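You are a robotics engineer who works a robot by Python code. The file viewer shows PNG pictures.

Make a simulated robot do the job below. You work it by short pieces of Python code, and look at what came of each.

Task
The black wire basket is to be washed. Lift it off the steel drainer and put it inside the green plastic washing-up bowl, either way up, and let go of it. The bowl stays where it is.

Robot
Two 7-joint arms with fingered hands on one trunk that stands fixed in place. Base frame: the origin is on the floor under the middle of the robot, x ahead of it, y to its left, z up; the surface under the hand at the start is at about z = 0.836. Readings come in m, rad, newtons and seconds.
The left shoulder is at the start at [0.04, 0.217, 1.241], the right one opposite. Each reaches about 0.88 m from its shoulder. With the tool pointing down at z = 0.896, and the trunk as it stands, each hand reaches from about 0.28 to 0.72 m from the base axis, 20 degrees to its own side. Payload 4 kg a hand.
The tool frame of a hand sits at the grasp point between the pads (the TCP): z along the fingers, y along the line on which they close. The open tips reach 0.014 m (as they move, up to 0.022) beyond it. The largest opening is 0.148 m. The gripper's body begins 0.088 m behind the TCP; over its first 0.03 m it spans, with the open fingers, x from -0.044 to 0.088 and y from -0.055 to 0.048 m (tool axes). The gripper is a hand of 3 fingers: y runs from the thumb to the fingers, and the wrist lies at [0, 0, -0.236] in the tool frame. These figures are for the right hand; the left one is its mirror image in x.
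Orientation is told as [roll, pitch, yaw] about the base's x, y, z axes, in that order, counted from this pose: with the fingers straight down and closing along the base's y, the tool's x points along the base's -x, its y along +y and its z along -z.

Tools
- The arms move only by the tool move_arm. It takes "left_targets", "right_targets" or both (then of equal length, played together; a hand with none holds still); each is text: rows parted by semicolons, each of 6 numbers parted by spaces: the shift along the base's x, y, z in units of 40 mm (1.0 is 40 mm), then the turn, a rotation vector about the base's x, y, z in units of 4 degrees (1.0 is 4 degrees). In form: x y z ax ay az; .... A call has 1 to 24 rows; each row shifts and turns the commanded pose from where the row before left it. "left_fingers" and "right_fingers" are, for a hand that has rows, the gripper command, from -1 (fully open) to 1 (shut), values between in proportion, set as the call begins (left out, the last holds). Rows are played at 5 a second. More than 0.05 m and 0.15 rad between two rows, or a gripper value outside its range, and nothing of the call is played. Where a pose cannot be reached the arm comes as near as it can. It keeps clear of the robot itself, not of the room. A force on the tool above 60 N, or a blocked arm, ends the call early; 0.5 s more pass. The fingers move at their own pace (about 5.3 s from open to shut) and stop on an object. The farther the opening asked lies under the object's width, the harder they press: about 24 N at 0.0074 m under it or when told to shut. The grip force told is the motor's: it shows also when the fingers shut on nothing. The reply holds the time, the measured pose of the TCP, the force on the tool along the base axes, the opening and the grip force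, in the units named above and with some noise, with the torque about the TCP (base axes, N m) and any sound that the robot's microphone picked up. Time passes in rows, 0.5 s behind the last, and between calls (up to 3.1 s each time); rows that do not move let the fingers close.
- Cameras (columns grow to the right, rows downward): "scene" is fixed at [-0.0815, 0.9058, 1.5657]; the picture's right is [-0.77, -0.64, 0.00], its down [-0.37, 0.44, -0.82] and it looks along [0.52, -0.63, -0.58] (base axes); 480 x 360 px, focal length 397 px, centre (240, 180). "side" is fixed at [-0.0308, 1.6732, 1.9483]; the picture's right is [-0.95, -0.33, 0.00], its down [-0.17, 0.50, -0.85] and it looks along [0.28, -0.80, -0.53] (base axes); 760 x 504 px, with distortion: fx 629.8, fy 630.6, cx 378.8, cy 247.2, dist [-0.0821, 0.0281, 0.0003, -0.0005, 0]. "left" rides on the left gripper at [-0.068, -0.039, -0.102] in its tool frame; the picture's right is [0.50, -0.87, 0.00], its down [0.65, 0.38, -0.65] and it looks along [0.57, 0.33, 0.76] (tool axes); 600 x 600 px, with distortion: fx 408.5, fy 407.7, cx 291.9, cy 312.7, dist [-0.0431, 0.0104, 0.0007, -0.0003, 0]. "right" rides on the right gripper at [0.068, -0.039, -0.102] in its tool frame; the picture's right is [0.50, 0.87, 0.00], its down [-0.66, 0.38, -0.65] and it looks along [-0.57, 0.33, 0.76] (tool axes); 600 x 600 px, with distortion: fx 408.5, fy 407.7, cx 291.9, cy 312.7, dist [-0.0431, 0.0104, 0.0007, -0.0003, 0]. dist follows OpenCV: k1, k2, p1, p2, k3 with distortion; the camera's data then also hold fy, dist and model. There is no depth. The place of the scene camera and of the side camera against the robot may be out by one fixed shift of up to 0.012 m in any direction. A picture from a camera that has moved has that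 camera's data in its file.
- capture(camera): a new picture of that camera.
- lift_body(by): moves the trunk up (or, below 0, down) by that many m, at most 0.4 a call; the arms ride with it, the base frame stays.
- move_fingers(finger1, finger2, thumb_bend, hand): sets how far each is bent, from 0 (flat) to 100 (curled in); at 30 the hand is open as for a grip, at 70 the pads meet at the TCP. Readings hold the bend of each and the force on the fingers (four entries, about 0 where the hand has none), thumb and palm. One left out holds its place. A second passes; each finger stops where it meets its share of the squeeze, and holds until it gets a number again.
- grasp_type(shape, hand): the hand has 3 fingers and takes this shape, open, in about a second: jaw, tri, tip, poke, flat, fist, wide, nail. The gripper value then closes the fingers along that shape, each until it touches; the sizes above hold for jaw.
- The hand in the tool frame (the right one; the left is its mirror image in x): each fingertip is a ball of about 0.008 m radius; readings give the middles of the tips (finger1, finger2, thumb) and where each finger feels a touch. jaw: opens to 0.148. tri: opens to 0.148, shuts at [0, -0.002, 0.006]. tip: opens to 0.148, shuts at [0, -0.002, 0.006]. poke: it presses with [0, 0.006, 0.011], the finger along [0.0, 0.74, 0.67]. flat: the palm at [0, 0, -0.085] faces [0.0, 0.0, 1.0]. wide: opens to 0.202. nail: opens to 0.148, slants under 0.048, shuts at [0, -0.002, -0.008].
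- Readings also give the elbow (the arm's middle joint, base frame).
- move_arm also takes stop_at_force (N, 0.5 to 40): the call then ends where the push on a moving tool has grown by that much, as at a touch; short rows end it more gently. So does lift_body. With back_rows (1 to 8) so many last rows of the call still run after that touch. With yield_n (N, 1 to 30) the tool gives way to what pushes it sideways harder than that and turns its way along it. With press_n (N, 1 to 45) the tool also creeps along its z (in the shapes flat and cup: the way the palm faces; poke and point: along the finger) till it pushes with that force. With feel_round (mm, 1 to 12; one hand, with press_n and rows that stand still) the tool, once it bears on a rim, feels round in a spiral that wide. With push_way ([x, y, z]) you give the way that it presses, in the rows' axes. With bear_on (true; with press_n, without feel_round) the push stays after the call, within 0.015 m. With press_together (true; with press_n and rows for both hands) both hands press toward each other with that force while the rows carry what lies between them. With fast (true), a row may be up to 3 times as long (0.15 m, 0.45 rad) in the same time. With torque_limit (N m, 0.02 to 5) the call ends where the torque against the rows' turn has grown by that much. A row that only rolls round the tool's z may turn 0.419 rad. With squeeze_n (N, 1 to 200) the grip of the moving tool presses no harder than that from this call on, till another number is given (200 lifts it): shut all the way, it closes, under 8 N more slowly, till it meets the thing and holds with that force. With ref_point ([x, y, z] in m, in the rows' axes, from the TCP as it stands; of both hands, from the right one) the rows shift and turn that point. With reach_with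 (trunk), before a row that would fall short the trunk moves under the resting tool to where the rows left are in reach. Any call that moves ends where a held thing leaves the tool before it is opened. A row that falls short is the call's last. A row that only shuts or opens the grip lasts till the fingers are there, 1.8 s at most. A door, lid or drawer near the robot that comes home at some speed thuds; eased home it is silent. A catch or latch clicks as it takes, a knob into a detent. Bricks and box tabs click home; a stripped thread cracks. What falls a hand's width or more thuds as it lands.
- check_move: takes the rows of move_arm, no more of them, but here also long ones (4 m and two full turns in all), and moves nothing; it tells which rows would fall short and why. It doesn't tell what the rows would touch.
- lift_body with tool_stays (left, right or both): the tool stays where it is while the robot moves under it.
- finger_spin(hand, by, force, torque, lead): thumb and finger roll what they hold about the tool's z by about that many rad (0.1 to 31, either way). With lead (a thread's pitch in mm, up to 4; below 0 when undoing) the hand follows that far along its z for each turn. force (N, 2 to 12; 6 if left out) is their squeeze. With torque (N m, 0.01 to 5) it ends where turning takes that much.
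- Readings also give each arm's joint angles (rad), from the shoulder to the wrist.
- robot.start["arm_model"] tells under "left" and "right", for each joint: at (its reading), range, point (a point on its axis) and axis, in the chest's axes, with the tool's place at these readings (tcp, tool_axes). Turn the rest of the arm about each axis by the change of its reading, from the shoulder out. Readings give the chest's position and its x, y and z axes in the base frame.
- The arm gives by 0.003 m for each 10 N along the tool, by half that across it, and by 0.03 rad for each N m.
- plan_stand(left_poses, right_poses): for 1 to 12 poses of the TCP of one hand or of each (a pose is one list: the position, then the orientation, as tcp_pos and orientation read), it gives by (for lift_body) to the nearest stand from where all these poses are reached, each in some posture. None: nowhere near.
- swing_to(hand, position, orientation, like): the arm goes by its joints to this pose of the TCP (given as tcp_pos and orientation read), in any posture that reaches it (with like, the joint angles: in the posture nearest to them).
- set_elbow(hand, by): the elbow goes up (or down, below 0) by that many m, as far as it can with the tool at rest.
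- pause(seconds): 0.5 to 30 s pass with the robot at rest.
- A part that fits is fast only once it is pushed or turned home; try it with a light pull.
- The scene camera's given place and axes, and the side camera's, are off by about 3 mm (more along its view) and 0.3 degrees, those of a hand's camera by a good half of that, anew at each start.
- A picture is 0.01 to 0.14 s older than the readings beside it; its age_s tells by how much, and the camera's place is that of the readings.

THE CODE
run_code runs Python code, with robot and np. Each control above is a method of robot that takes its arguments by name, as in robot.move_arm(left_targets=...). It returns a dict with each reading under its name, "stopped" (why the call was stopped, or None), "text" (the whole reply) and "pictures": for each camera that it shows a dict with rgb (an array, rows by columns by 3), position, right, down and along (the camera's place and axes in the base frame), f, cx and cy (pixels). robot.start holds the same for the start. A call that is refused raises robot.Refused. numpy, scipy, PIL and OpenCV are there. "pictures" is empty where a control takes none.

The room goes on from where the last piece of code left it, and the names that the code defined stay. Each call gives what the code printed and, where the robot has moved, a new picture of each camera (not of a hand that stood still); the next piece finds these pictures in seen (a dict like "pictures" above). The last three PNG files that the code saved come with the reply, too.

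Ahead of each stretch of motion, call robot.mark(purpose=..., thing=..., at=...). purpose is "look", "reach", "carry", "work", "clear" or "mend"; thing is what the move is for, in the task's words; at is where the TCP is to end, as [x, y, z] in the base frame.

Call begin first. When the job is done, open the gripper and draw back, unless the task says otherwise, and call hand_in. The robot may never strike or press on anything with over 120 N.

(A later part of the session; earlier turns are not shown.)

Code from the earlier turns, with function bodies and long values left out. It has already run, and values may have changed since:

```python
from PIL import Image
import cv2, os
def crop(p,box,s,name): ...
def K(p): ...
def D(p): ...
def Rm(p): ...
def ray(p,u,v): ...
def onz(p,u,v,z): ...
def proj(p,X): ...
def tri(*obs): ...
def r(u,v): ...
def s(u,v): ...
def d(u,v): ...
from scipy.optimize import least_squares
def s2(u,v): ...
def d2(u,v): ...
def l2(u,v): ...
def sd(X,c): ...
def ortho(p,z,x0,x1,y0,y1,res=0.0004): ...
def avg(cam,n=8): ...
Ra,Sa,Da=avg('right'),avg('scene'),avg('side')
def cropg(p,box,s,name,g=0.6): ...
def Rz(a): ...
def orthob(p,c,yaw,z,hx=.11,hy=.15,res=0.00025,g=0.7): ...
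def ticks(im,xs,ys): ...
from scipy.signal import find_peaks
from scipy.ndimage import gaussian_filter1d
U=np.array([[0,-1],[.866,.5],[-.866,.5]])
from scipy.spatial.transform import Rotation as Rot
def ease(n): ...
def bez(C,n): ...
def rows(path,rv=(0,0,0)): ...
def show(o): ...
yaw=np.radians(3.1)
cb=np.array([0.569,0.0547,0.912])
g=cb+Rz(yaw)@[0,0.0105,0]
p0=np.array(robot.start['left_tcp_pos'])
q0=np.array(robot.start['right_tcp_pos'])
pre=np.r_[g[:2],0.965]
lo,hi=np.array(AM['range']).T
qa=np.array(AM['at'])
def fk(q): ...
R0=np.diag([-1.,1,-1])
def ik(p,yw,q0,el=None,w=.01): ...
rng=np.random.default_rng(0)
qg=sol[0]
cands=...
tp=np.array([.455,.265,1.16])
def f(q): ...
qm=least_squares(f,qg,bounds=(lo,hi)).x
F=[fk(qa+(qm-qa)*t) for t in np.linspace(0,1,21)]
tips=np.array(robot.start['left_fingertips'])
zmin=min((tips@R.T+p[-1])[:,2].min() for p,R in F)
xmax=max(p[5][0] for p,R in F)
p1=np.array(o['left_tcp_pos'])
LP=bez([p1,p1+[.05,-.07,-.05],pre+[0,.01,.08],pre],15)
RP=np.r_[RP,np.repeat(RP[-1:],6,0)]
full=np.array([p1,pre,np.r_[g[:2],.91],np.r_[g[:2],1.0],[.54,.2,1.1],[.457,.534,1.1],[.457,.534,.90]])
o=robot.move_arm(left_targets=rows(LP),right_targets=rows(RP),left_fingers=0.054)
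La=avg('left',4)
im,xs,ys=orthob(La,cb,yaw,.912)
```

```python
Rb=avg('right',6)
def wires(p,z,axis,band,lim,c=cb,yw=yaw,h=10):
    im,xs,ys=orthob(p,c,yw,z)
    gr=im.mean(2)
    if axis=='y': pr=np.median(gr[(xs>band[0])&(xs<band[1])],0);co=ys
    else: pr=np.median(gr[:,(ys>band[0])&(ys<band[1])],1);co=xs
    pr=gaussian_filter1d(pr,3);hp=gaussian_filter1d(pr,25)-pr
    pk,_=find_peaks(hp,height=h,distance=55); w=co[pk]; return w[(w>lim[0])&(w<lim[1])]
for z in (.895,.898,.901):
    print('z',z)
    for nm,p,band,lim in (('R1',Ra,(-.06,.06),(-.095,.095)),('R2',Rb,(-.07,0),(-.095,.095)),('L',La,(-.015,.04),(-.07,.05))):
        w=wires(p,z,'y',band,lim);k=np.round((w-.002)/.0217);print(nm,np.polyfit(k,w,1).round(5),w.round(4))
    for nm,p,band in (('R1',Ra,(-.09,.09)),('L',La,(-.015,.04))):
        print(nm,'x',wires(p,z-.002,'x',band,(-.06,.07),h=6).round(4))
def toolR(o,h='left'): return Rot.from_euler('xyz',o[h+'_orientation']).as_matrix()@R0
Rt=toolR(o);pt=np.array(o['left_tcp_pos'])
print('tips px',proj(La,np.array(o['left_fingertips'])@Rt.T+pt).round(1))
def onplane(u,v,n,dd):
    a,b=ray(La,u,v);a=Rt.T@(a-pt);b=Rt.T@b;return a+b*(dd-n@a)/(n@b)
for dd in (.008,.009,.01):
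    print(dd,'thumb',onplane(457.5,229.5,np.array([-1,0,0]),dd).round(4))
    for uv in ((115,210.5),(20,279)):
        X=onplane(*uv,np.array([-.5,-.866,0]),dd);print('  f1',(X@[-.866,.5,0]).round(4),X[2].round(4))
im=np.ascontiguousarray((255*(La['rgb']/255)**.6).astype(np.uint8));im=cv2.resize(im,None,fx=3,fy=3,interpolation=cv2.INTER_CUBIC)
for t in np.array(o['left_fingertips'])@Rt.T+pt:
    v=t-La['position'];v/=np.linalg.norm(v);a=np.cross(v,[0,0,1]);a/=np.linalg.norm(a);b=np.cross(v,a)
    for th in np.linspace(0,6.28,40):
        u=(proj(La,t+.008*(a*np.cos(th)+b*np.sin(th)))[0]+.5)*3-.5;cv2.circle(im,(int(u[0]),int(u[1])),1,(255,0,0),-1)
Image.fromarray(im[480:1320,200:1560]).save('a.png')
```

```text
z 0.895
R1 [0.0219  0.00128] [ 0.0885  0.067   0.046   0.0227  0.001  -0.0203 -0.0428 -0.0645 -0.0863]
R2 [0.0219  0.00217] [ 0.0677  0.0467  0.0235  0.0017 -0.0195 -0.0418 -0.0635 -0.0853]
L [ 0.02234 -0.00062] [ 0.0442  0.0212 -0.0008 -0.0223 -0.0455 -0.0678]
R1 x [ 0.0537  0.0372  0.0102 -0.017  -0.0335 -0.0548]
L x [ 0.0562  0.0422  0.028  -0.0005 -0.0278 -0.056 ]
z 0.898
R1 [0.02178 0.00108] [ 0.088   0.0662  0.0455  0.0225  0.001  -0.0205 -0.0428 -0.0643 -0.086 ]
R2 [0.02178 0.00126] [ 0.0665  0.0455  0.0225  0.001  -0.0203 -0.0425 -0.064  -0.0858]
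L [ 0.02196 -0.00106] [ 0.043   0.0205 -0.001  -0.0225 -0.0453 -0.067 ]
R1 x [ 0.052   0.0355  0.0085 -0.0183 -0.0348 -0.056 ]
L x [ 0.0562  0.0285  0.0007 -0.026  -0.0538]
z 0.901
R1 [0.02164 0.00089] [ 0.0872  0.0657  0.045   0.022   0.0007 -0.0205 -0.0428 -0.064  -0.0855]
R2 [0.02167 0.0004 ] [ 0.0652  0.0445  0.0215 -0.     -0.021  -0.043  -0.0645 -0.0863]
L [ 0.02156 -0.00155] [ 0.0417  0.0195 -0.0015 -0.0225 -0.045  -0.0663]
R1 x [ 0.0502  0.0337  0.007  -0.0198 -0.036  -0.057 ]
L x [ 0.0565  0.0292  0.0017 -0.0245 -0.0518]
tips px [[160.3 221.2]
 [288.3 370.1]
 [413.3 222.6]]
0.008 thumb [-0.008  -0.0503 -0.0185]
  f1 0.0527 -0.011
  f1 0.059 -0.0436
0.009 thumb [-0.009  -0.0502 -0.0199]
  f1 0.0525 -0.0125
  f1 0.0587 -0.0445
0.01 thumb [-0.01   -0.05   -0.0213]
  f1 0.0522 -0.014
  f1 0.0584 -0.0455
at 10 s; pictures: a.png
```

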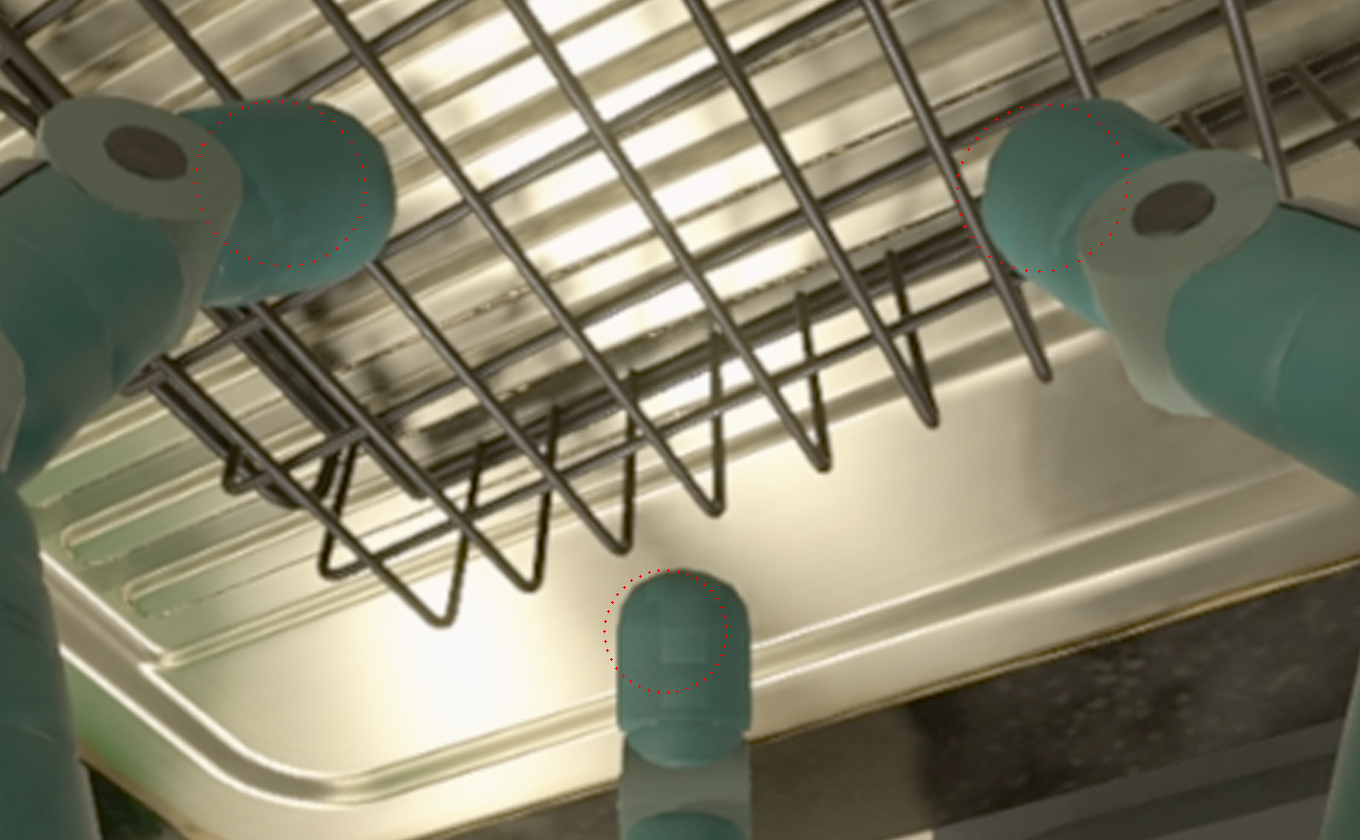

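```python
def fixL(p):
    p=dict(p);p['position']=np.array(p['position'])-.0026*np.array(p['right'])+.0005*np.array(p['along']);return p
gt=cb+Rz(yaw)@[0.0028,0.0116,0];gt[2]=0.8995
pt=np.array(o['left_tcp_pos'])
path=bez([pt,np.r_[gt[:2],.95],np.r_[gt[:2],.94],np.r_[gt[:2],.93],gt],12)
robot.mark(purpose='reach',thing='black wire basket',at=[float(v) for v in gt])
o=robot.move_arm(left_targets=rows(path,(0,0,np.radians(-.45))),stop_at_force=5); show(o); print(gt)
Lb=fixL(avg('left',4))
im,xs,ys=orthob(Lb,cb,yaw,.900); ticks(im,xs,ys).save('a.png')
cropg(Lb,(0,60,600,480),2,'b.png',.6)
cropg(avg('right',4),(190,130,410,330),5,'c.png',.7)
```

```text
stopped stopped in row 11 (left hand): the force on the tool changed by as much as was asked; the commanded pose now lies on the row's line, as far along as the tool got
time 13.3
left_tcp_pos [0.5711, 0.0683, 0.913]
left_orientation [-0.008, 0.005, 0.051]
left_wrist_force [0.2, 0.9, 1.7]
left_ft_torque [-0.11, -0.02, -0.03]
left_opening 0.0698
left_finger_force 0.0
left_bend [51.0, 52.0, 51.0]
left_finger forces [0.0, 0.0, 0.1, 0.0, 2.6, 0.1]
left_fingertips [[-0.0368, 0.0221, 0.0068], [0.0377, 0.022, 0.0053], [-0.0002, -0.042, 0.0059]]
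left_elbow [0.3985, 0.2858, 1.2049]
right_tcp_pos [0.38, -0.0733, 1.2953]
[0.57116859 0.06643445 0.8995    ]
at 13 s; pictures: scene, left, side, a.png, b.png, c.png
```

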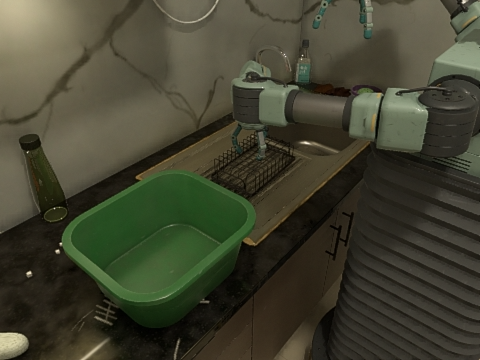

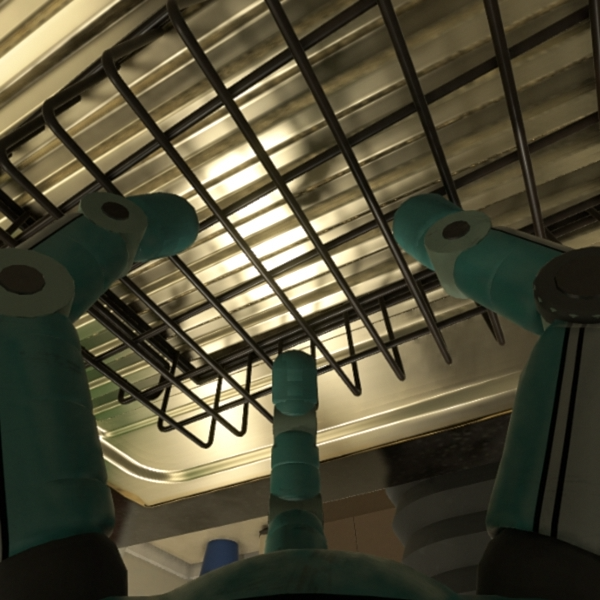

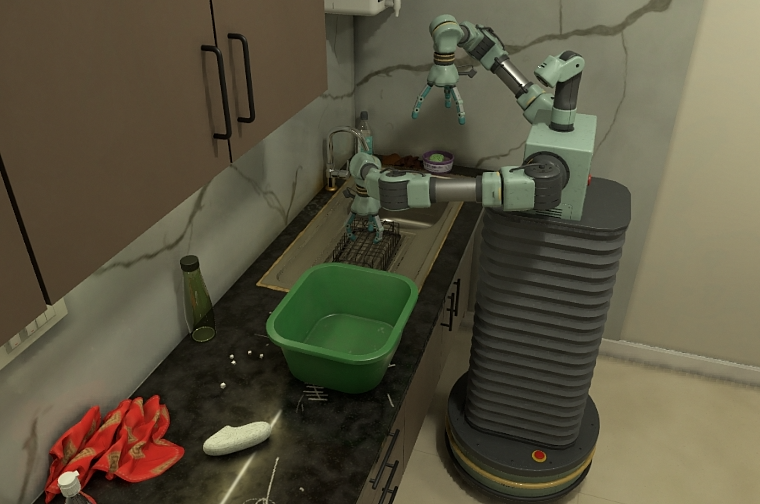

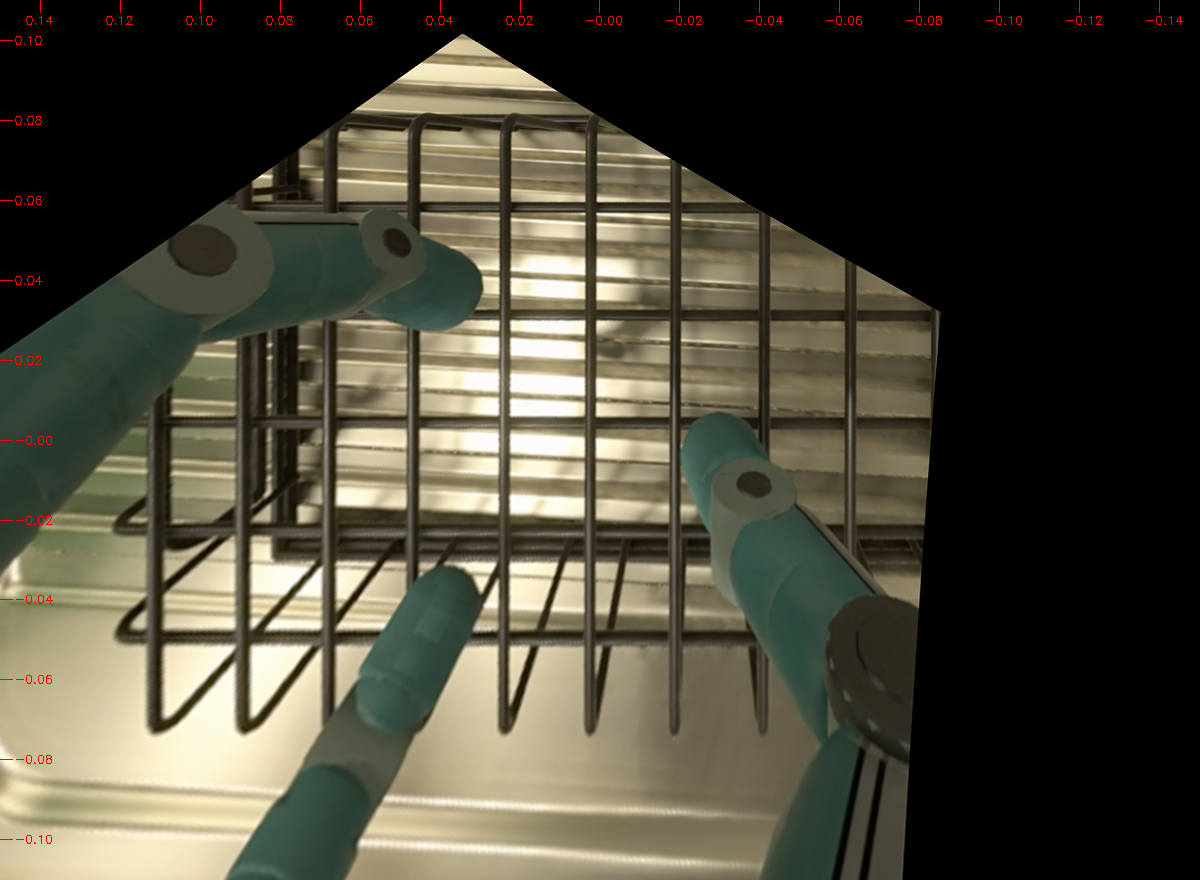

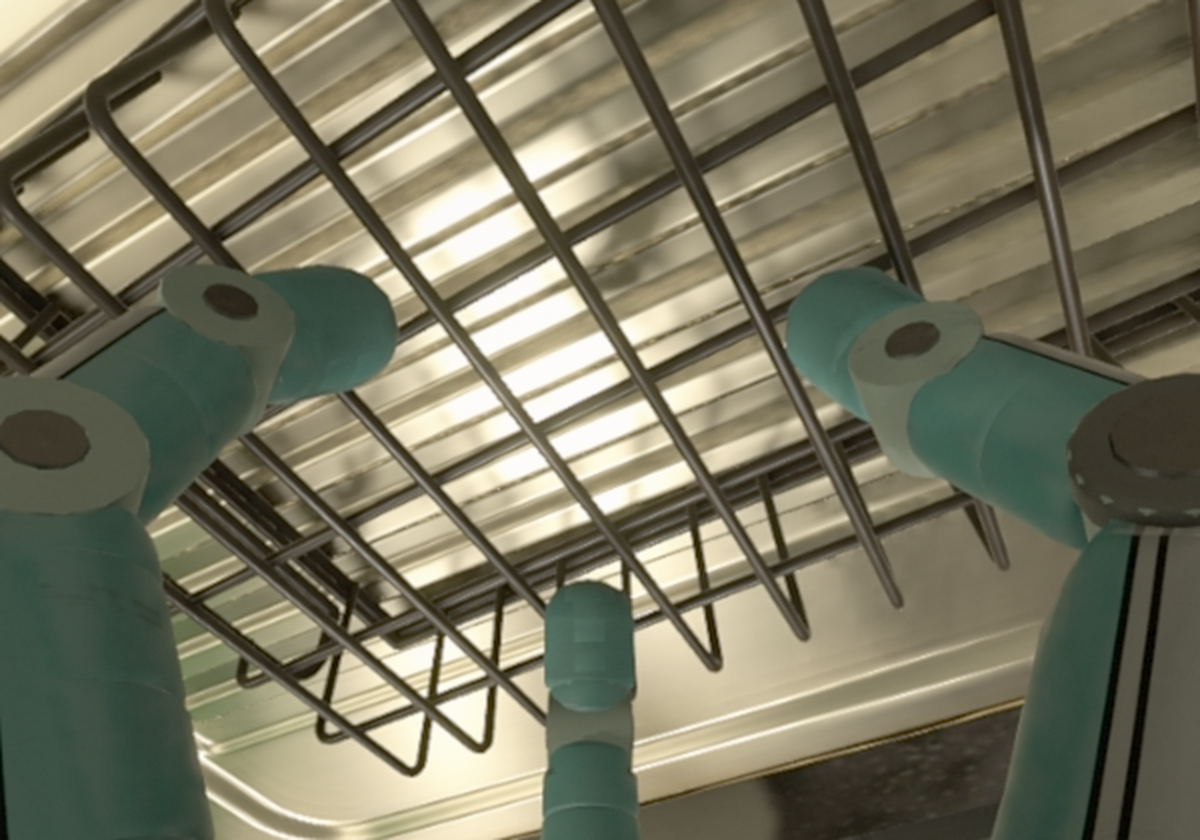

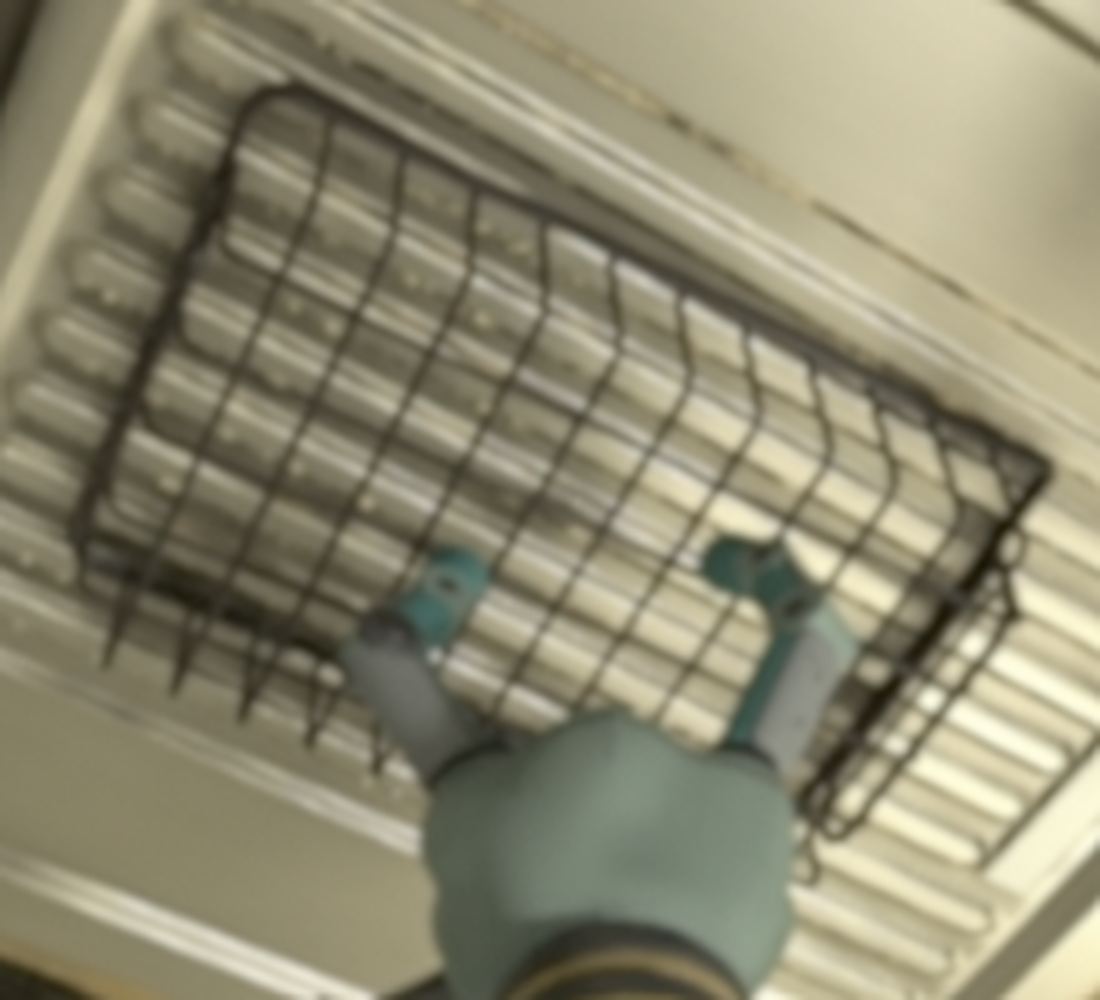

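```python
wy=wires(Lb,.900,'y',(.008,.028),(-.07,.07));wx=wires(Lb,.898,'x',(-.015,.02),(-.06,.07),h=6);print(wy.round(4),wx.round(4))
px,py=.0274,.0217
def clear(c,yw,rr,dd):
    # clearance of three distal capsules, tip centre dd under the cross wires
    sl=np.radians(20-.82*(rr*1000-43));u=U@Rz(yw)[:2,:2].T
    s_=np.linspace(0,.02,11)
    XY=c+u[:,None,:]*(rr+s_*np.sin(sl))[None,:,None];Z=(-dd+s_*np.cos(sl))[None]
    dy=XY[...,1]-np.clip(np.round(XY[...,1]/py),-5,5)*py;dx=XY[...,0]-np.clip(np.round(XY[...,0]/px),-2,2)*px
    return np.minimum(np.hypot(dy,Z),np.hypot(dx,Z+.002)).min(1)-.00935
def score(v): return min(clear(v[:2],v[2],v[3],dd).min() for dd in (0,.002,.010))
from scipy.optimize import minimize
found=[]
sc=np.array([.001,.001,.02,.001])
for i in range(40000):
    v=rng.uniform([-.016,-.012,-.55,.04],[.016,.028,.55,.068])
    if clear(v[:2],v[2],v[3]+.001,.001).min()>-.0008:
        if any(np.abs((v-w[1])/sc).max()<5 for w in found): continue
        m=minimize(lambda x:-1000*score(v+x*sc),np.zeros(4),method='Nelder-Mead',options=dict(initial_simplex=np.r_[np.zeros((1,4)),np.eye(4)]));found.append((-m.fun,v+m.x*sc))
for sc_,v in sorted(found,key=lambda a:-a[0])[:24]:
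    gap=[next((k*.5 for k in range(60) if clear(v[:2],v[2],v[3]-k*.0005,.01)[j]<0 and k>0),None) for j in range(3)]
    print('%.2f'%sc_,v[:2].round(4),'yaw %.1f r %.4f'%(np.degrees(v[2]),v[3]),((v[:2]+v[3]*U@Rz(v[2])[:2,:2].T)/[px,py]).round(2).tolist(),gap)
```

```text
[ 0.067   0.0462  0.0237  0.0022 -0.019  -0.041  -0.0625] [ 0.058   0.031   0.0032 -0.0128 -0.0298 -0.0508]
0.41 [-0.0039  0.0112] yaw 12.0 r 0.0658 [[0.36, -2.45], [1.64, 2.54], [-2.43, 1.45]] [1.0, 5.0, 2.0]
0.22 [0.0057 0.0184] yaw 13.2 r 0.0510 [[0.63, -1.44], [1.56, 2.46], [-1.58, 1.53]] [3.0, 4.0, 9.5]
0.21 [-0.0057 -0.0033] yaw -13.3 r 0.0510 [[-0.64, -2.44], [1.58, 0.52], [-1.56, 1.46]] [3.0, 9.5, 4.0]
0.20 [ 0.0055 -0.0035] yaw 13.4 r 0.0508 [[0.63, -2.44], [1.55, 1.44], [-1.57, 0.51]] [3.0, 3.5, 9.5]
0.19 [-0.0055  0.0181] yaw -13.5 r 0.0507 [[-0.63, -1.44], [1.57, 1.5], [-1.54, 2.44]] [3.0, 9.0, 3.0]
0.11 [-0.0137  0.0258] yaw 0.0 r 0.0584 [[-0.5, -1.5], [1.35, 2.53], [-2.35, 2.53]] [3.5, 1.5, 1.5]
0.09 [-0.0138  0.004 ] yaw -0.1 r 0.0584 [[-0.51, -2.5], [1.34, 1.53], [-2.34, 1.54]] [3.5, 1.5, 1.5]
-0.05 [-0.0122  0.0109] yaw -30.0 r 0.0489 [[-1.34, -1.45], [1.34, 0.5], [-1.34, 2.45]] [2.5, 2.0, 2.5]
-0.06 [-0.0122 -0.0109] yaw -30.0 r 0.0489 [[-1.34, -2.45], [1.34, -0.5], [-1.34, 1.45]] [2.5, 2.0, 2.5]
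-0.07 [ 0.0122 -0.0108] yaw 30.0 r 0.0489 [[1.34, -2.45], [1.34, 1.45], [-1.34, -0.5]] [2.5, 2.5, 2.0]
-0.11 [-0.015  -0.0107] yaw 29.7 r 0.0490 [[0.34, -2.46], [0.35, 1.46], [-2.34, -0.48]] [2.5, 3.5, 2.0]
-0.12 [-0.0153  0.0109] yaw 30.0 r 0.0490 [[0.34, -1.46], [0.34, 2.46], [-2.35, 0.5]] [2.5, 2.5, 2.5]
at 13 s; pictures: none, as the robot has not moved
```

```python
G=np.array([0.0034,0.0024,0])
tg=cb+Rz(yaw)@(G+[0.0137,0.004,0]);tg[2]=.922
pt=np.array(o['left_tcp_pos'])
path=np.array([pt+(tg-pt)*[a,a,b] for a,b in ((0,0),(.05,.6),(.25,1),(.55,1),(.85,1),(1,1))])
op=2*(.0584-.008);fv=1-2*op/.148
robot.mark(purpose='mend',thing='black wire basket',at=[float(v) for v in tg])
o=robot.move_arm(left_targets=rows(path),left_fingers=fv); show(o); print(tg)
Lb=fixL(avg('left',4))
wy=wires(Lb,.900,'y',(.012,.028),(-.05,.05));wx=wires(Lb,.898,'x',(-.015,.02),(-.06,.07),h=6);print(wy.round(4),wx.round(4))
def tipsb(o): return ((np.array(o['left_fingertips'])@toolR(o).T+o['left_tcp_pos']-np.r_[cb[:2],0])@Rz(yaw))
print(tipsb(o).round(4))
im,xs,ys=orthob(Lb,cb,yaw,.899); im=np.ascontiguousarray(im.astype(np.uint8))
for t in tipsb(o): cv2.circle(im,(int((ys[0]-t[1])/.00025),int((xs[0]-t[0])/.00025)),32,(255,0,0),2)
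ticks(im,xs,ys).save('a.png')
```

```text
stopped None
time 14.6
left_tcp_pos [0.5856, 0.0604, 0.9218]
left_orientation [-0.002, 0.003, 0.05]
left_wrist_force [0.0, -0.7, 0.5]
left_ft_torque [0.0, 0.01, -0.03]
left_opening 0.1021
left_finger_force 0.1
left_bend [43.0, 43.0, 42.0]
left_finger forces [0.0, 0.0, 0.0, 0.0, 0.1, 0.1]
left_fingertips [[-0.0501, 0.0294, 0.0057], [0.0509, 0.029, 0.0065], [0.0002, -0.0594, 0.0046]]
left_elbow [0.4017, 0.2698, 1.2099]
right_tcp_pos [0.3796, -0.0737, 1.2956]
[0.58572887 0.06201538 0.922     ]
[ 0.0455  0.023   0.0017 -0.0198 -0.0423] [ 0.0582  0.0302  0.0037 -0.0103 -0.0275 -0.0513]
[[ 0.0671  0.034   0.9159]
 [-0.0339  0.034   0.9154]
 [ 0.0164 -0.0546  0.9173]]
at 15 s; pictures: scene, left, side, a.png
```

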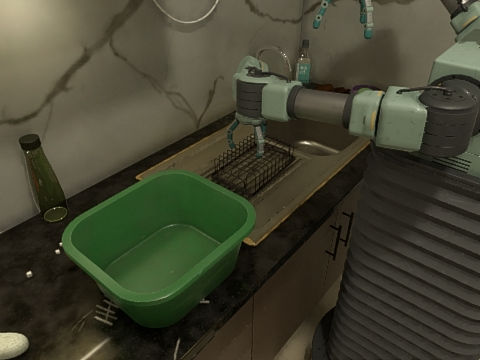

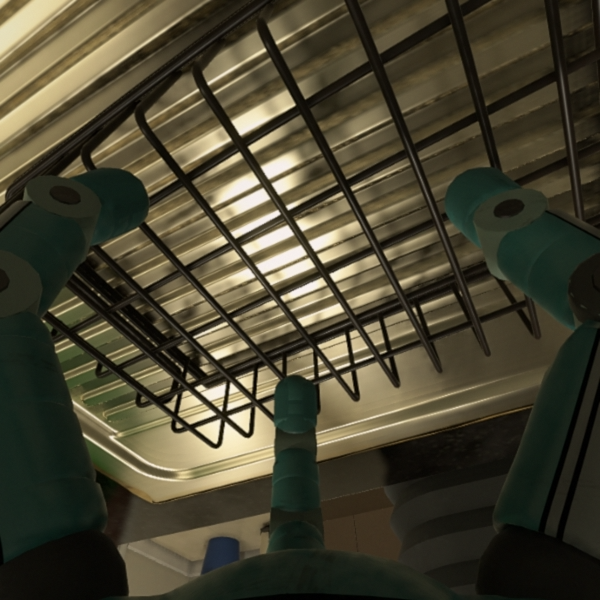

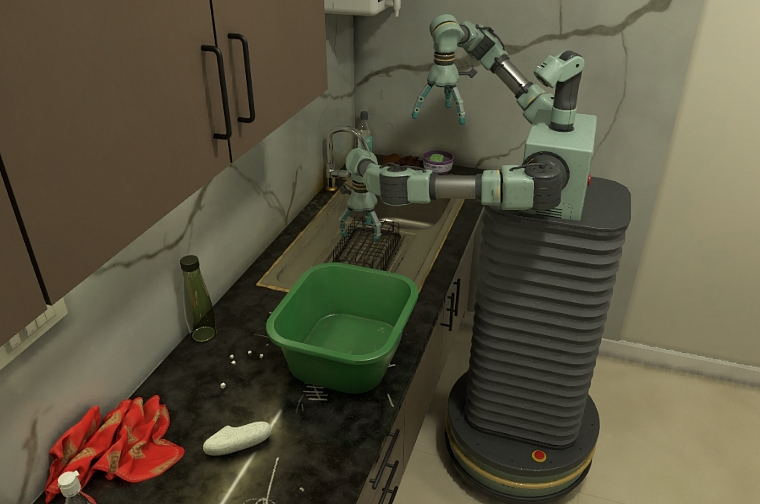

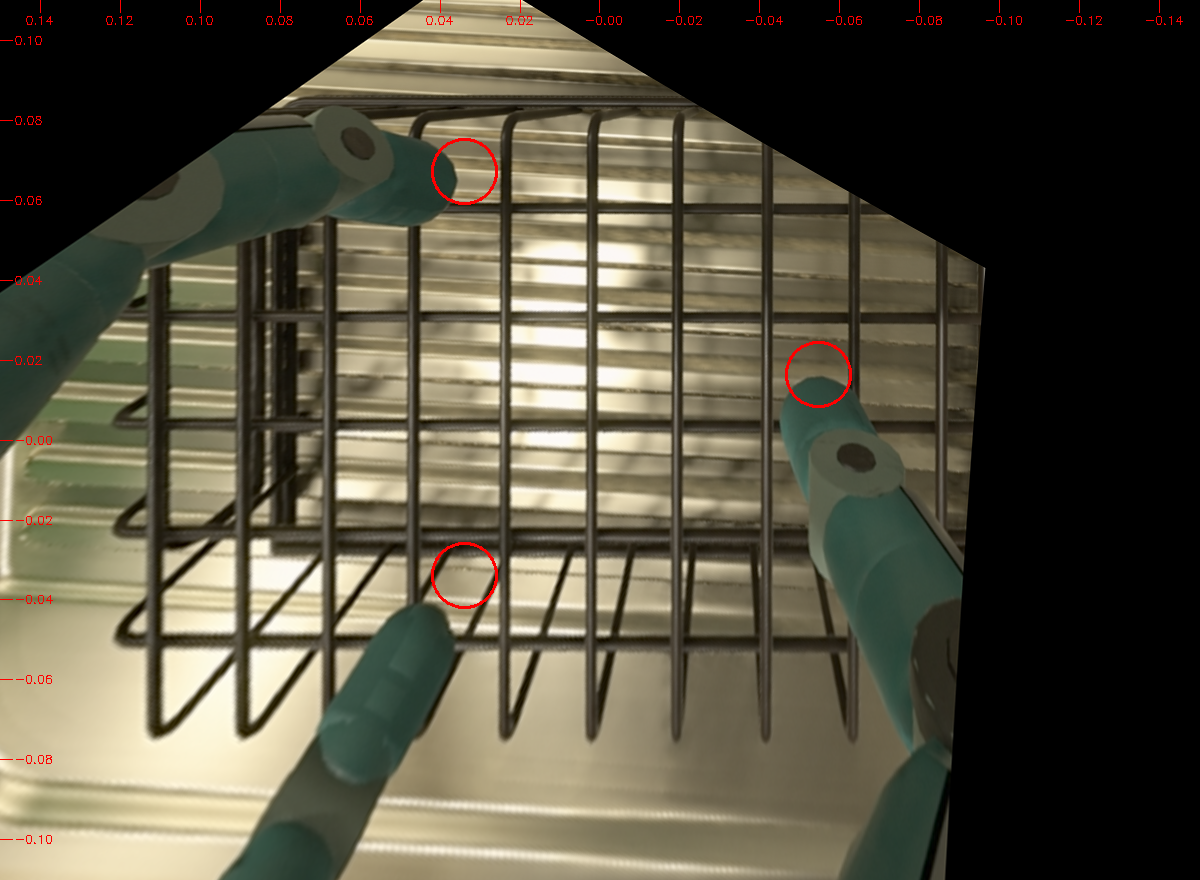

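```python
pt=np.array(o['left_tcp_pos']);gt=pt+[.0005,.0014,0];gt[2]=.8965
path=np.array([pt+(gt-pt)*[a,a,b] for a,b in ((0,0),(.6,.15),(1,.34),(1,.53),(1,.71),(1,.88),(1,1))])
robot.mark(purpose='reach',thing='black wire basket',at=[float(v) for v in gt])
o=robot.move_arm(left_targets=rows(path),stop_at_force=6); show(o); print(tipsb(o).round(4))
print(o['text'][:900])
```

```text
stopped None
time 16.3
left_tcp_pos [0.5863, 0.0613, 0.8966]
left_orientation [0.0, 0.003, 0.05]
left_wrist_force [0.6, -1.9, 0.8]
left_ft_torque [0.0, -0.03, -0.02]
left_opening 0.1009
left_finger_force 0.0
left_bend [43.0, 43.0, 43.0]
left_finger forces [1.2, 1.4, 0.0, 0.1, 1.2, 0.0]
left_fingertips [[-0.0504, 0.0287, 0.0062], [0.0507, 0.0287, 0.0064], [0.0002, -0.0584, 0.0068]]
left_elbow [0.398, 0.2664, 1.1945]
right_tcp_pos [0.3793, -0.0738, 1.2956]
[[ 0.0681  0.0341  0.8902]
 [-0.033   0.0346  0.8904]
 [ 0.0172 -0.0527  0.8898]]
time: 16.3
left_tcp_pos: [0.5863, 0.0613, 0.8966]
left_orientation: [0.0, 0.003, 0.05]
left_wrist_force: [0.6, -1.9, 0.8]
left_ft_torque: [0.0, -0.03, -0.02]
left_opening: 0.1009
left_finger_force: 0.0
left_shape: jaw
left_bend: [43.0, 43.0, 43.0]
left_finger forces: [1.2, 1.4, 0.0, 0.1, 1.2, 0.0]
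left_fingertips: [[-0.0504, 0.0287, 0.0062], [0.0507, 0.0287, 0.0064], [0.0002, -0.0584, 0.0068]]
left_touch: [[-0.0549, 0.0399, -0.0043], [0.0546, 0.0392, -0.0047], [0.0001, -0.0669, -0.0044]]
left_joint angles: [1.457, 0.215, -1.728, 1.155, -2.086, 1.623, -1.052]
left_elbow: [0.398, 0.2664, 1.1945]
right_tcp_pos: [0.3793, -0.0738, 1.2956]
right_orientation: [0.0, 0.001, 0.0]
right_wrist_force: [0.8, -0.4, -0.4]
right_ft_torque: [0.02, -0.01, 0.0]
right_opening: 0.1479
right_finger_force: 0.1
right_shape: jaw
right_bend: [30.0, 30.0, 30.0]
right_finger forces: [0.1, 0.0, 0.1, 0.0, 0.1, 0.0]
ri
at 16 s; pictures: scene, left, side
```

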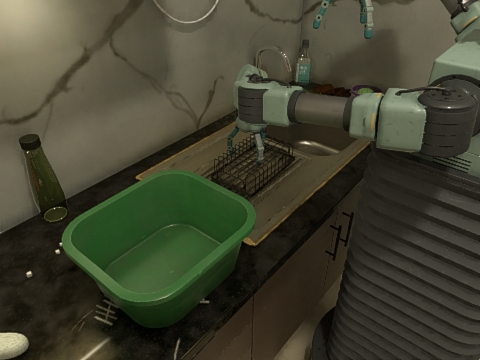

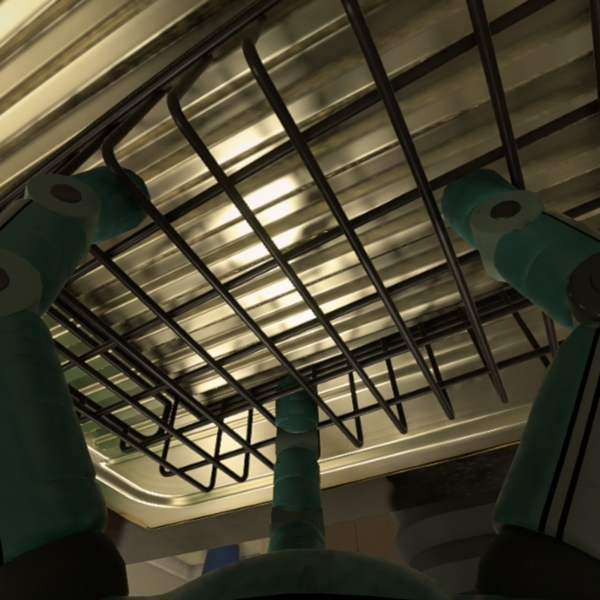

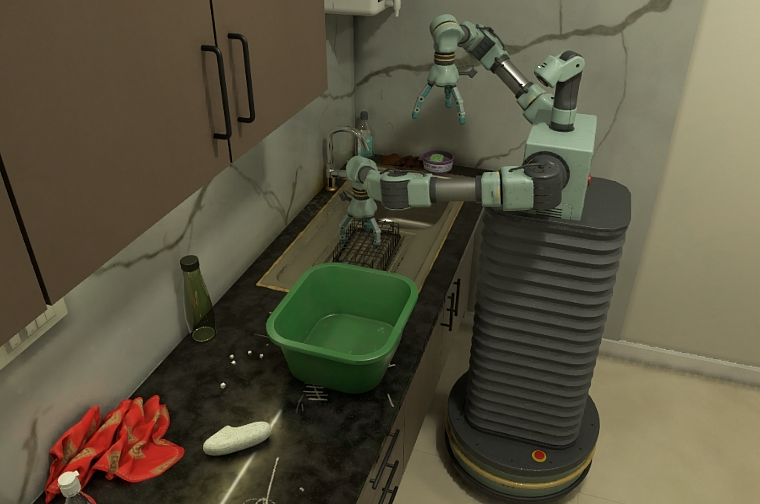

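```python
robot.mark(purpose='reach',thing='black wire basket',at=[float(v) for v in gt])
o=robot.move_arm(left_targets='0 0 0 0 0 0',left_fingers=-0.05,squeeze_n=18); show(o); print(tipsb(o).round(4),o.get('left_touch'))
Lg=fixL(avg('left',4));og=o
print(wires(Lg,.900,'y',(.012,.028),(-.03,.05)).round(4),wires(Lg,.898,'x',(-.015,.02),(-.06,.07),h=6).round(4))
# basket model, to calibrate the fixed cameras
def basket(c,yw,zt):
    S=[]
    for k in range(-5,6): S.append([(-.078,k*py,-.055),(-.078,k*py,-.003),(-.075,k*py,0),(.075,k*py,0),(.078,k*py,-.003),(.078,k*py,-.055)])
    for j in range(-2,3): S.append([(j*px,-.122,-.055),(j*px,-.122,-.002),(j*px,.122,-.002),(j*px,.122,-.055)])
    S.append([(-.081,-.125,-.055),(.081,-.125,-.055),(.081,.125,-.055),(-.081,.125,-.055),(-.081,-.125,-.055)])
    return [np.array(a)@Rz(yw).T+[c[0],c[1],zt] for a in S]
bc=cb+Rz(yaw)@[.0035,.0018,0]
def overlay(p,S,box,sc,name):
    a=(255*(np.asarray(p['rgb'],float)/255)**.6).astype(np.uint8)[box[1]:box[3],box[0]:box[2]]
    a=cv2.resize(a,None,fx=sc,fy=sc,interpolation=cv2.INTER_CUBIC)
    for w in S: cv2.polylines(a,[(((proj(p,w)-box[:2])+.5)*sc).astype(np.int32)],False,(255,0,0),1)
    Image.fromarray(a).save(name)
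B=basket(bc,np.radians(2.95),.9)
overlay(Sa,B,(200,122,305,210),10,'a.png');overlay(Da,B,(325,210,410,280),12,'b.png');overlay(Ra,B,(112,88,345,292),5,'c.png')
```

```text
stopped None
time 18.2
left_tcp_pos [0.5855, 0.0612, 0.8964]
left_orientation [-0.004, 0.003, 0.05]
left_wrist_force [0.8, 0.9, 1.3]
left_ft_torque [-0.06, -0.02, 0.02]
left_opening 0.0788
left_finger_force 3.5
left_bend [49.0, 49.0, 48.0]
left_finger forces [2.7, 2.2, 0.0, 0.0, 2.4, 0.0]
left_fingertips [[-0.0417, 0.0226, 0.006], [0.0401, 0.0231, 0.0063], [0.0007, -0.0477, 0.006]]
left_elbow [0.401, 0.2658, 1.1924]
right_tcp_pos [0.3798, -0.0736, 1.2955]
[[ 0.0586  0.028   0.8902]
 [-0.0232  0.0288  0.8901]
 [ 0.0159 -0.0421  0.8906]] [[-0.0521, 0.022, -0.0146], [0.0509, 0.0217, -0.0123], [0.0001, -0.0452, -0.0096]]
[ 0.0332  0.0095 -0.0135] [ 0.07    0.0557  0.0415  0.0267  0.0127 -0.0023 -0.0165 -0.0313]
at 18 s; pictures: scene, left, side, a.png, b.png, c.png
```

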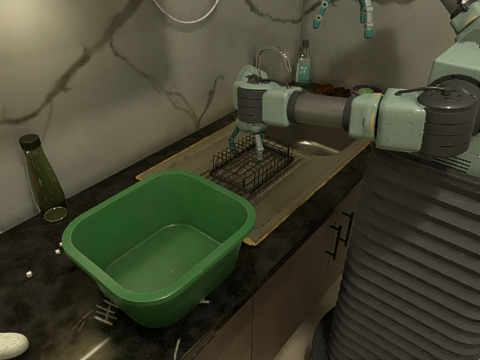

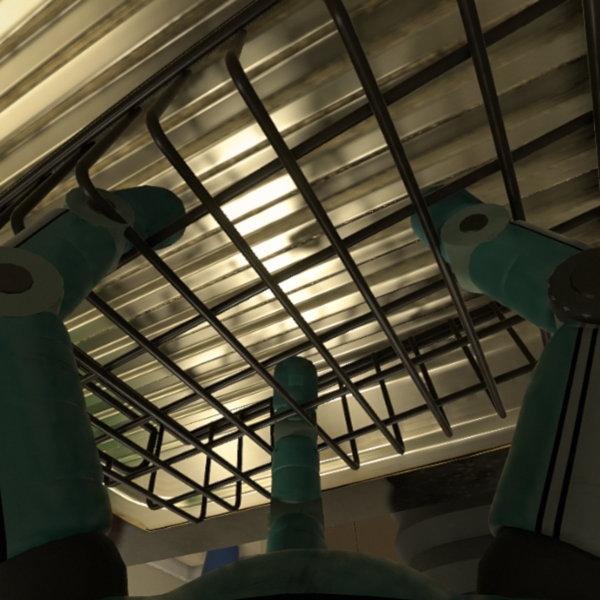

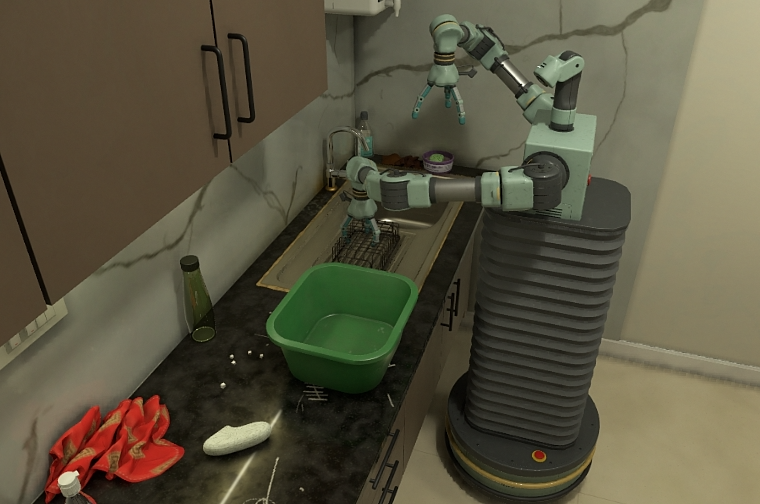

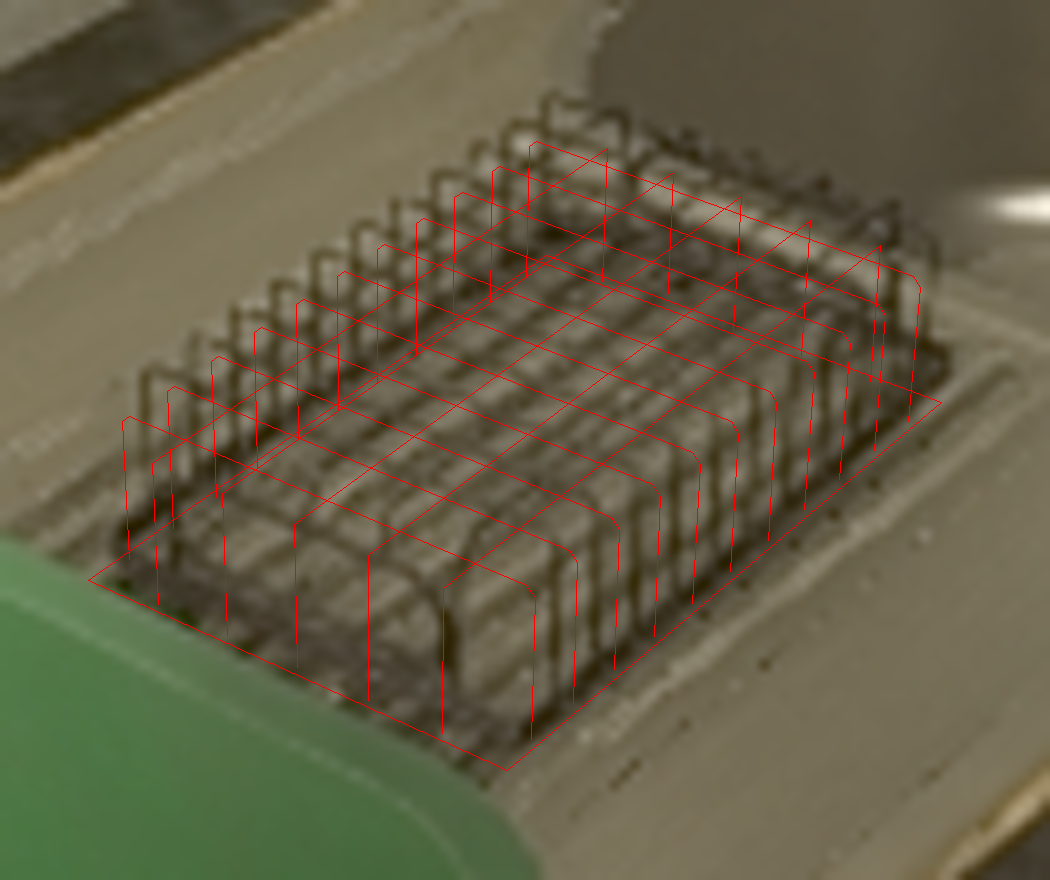

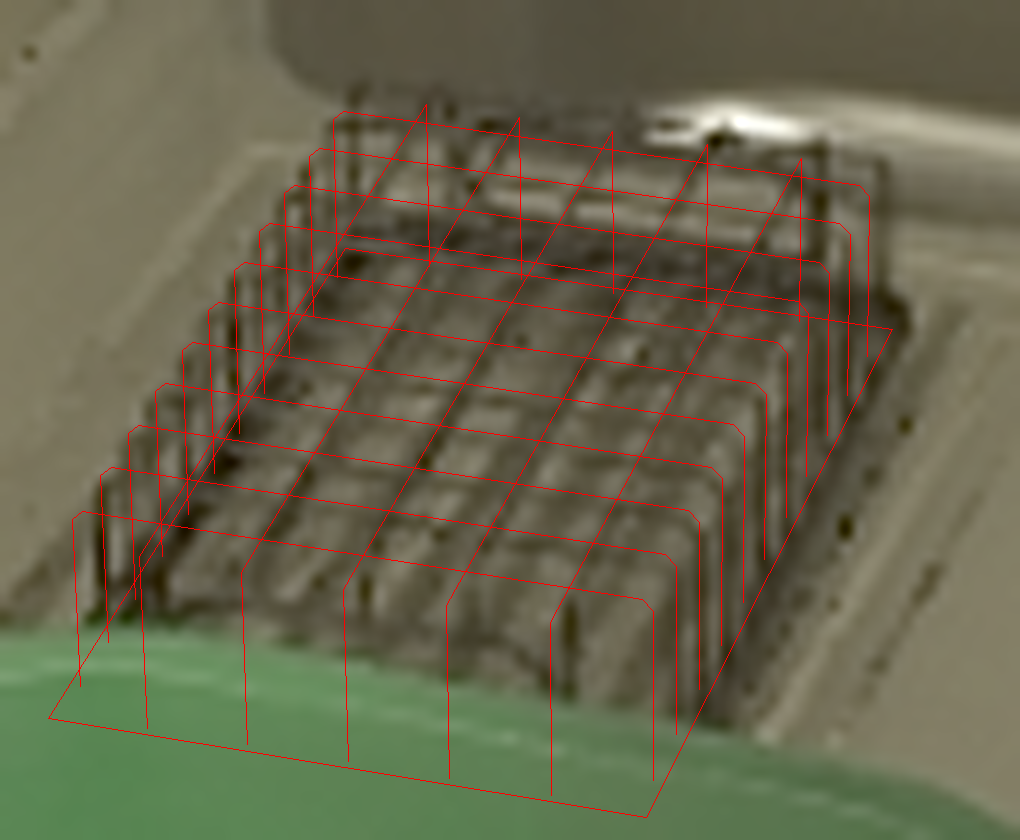

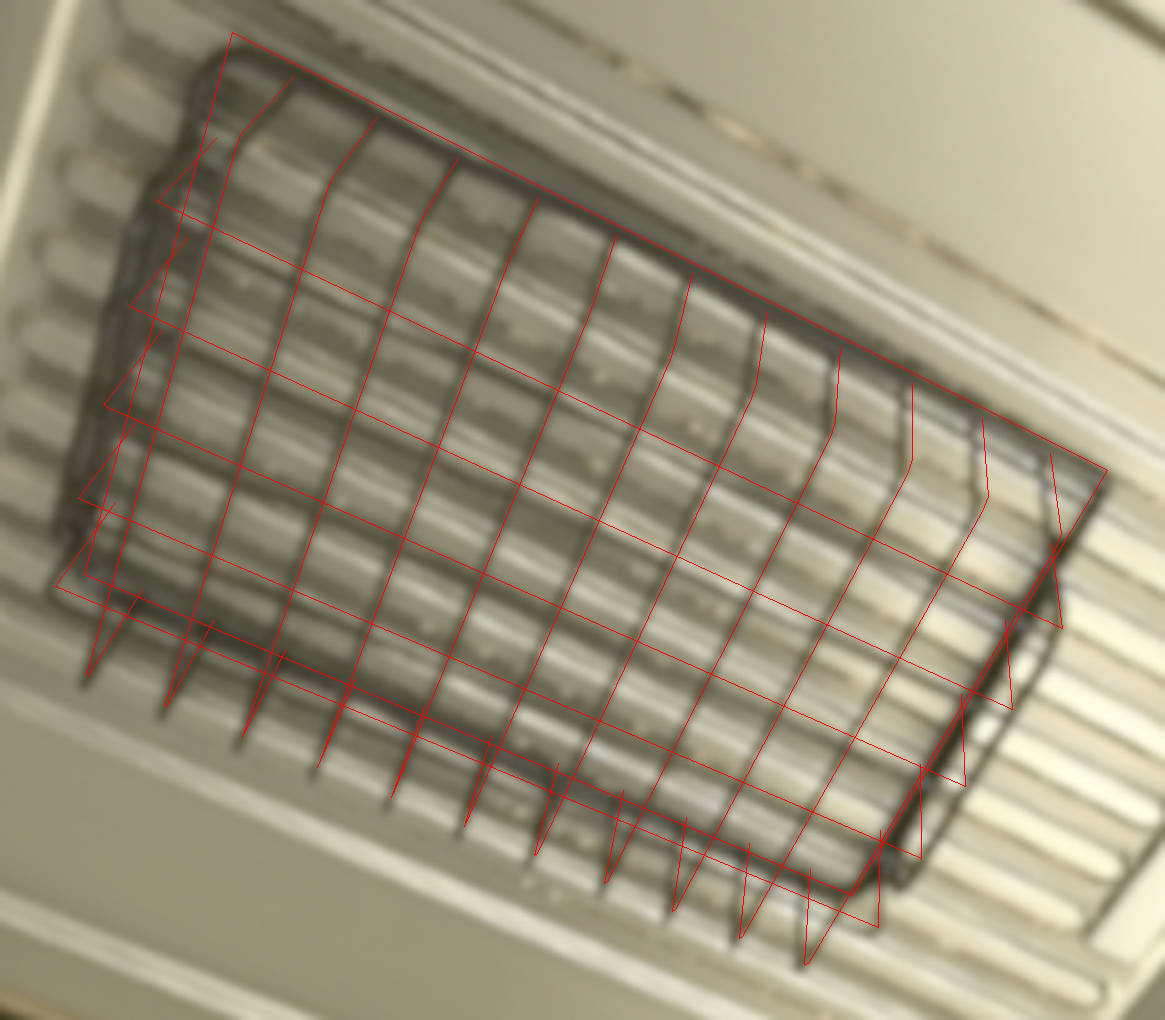

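```python
cropg(Lg,(0,0,600,560),2,'a.png',.55)
Sg=avg('scene');cropg(Sg,(195,110,305,210),10,'b.png')
Rg=avg('right');cropg(Rg,(190,130,410,330),5,'c.png',.7)
```

```text
at 18 s; pictures: a.png, b.png, c.png
```

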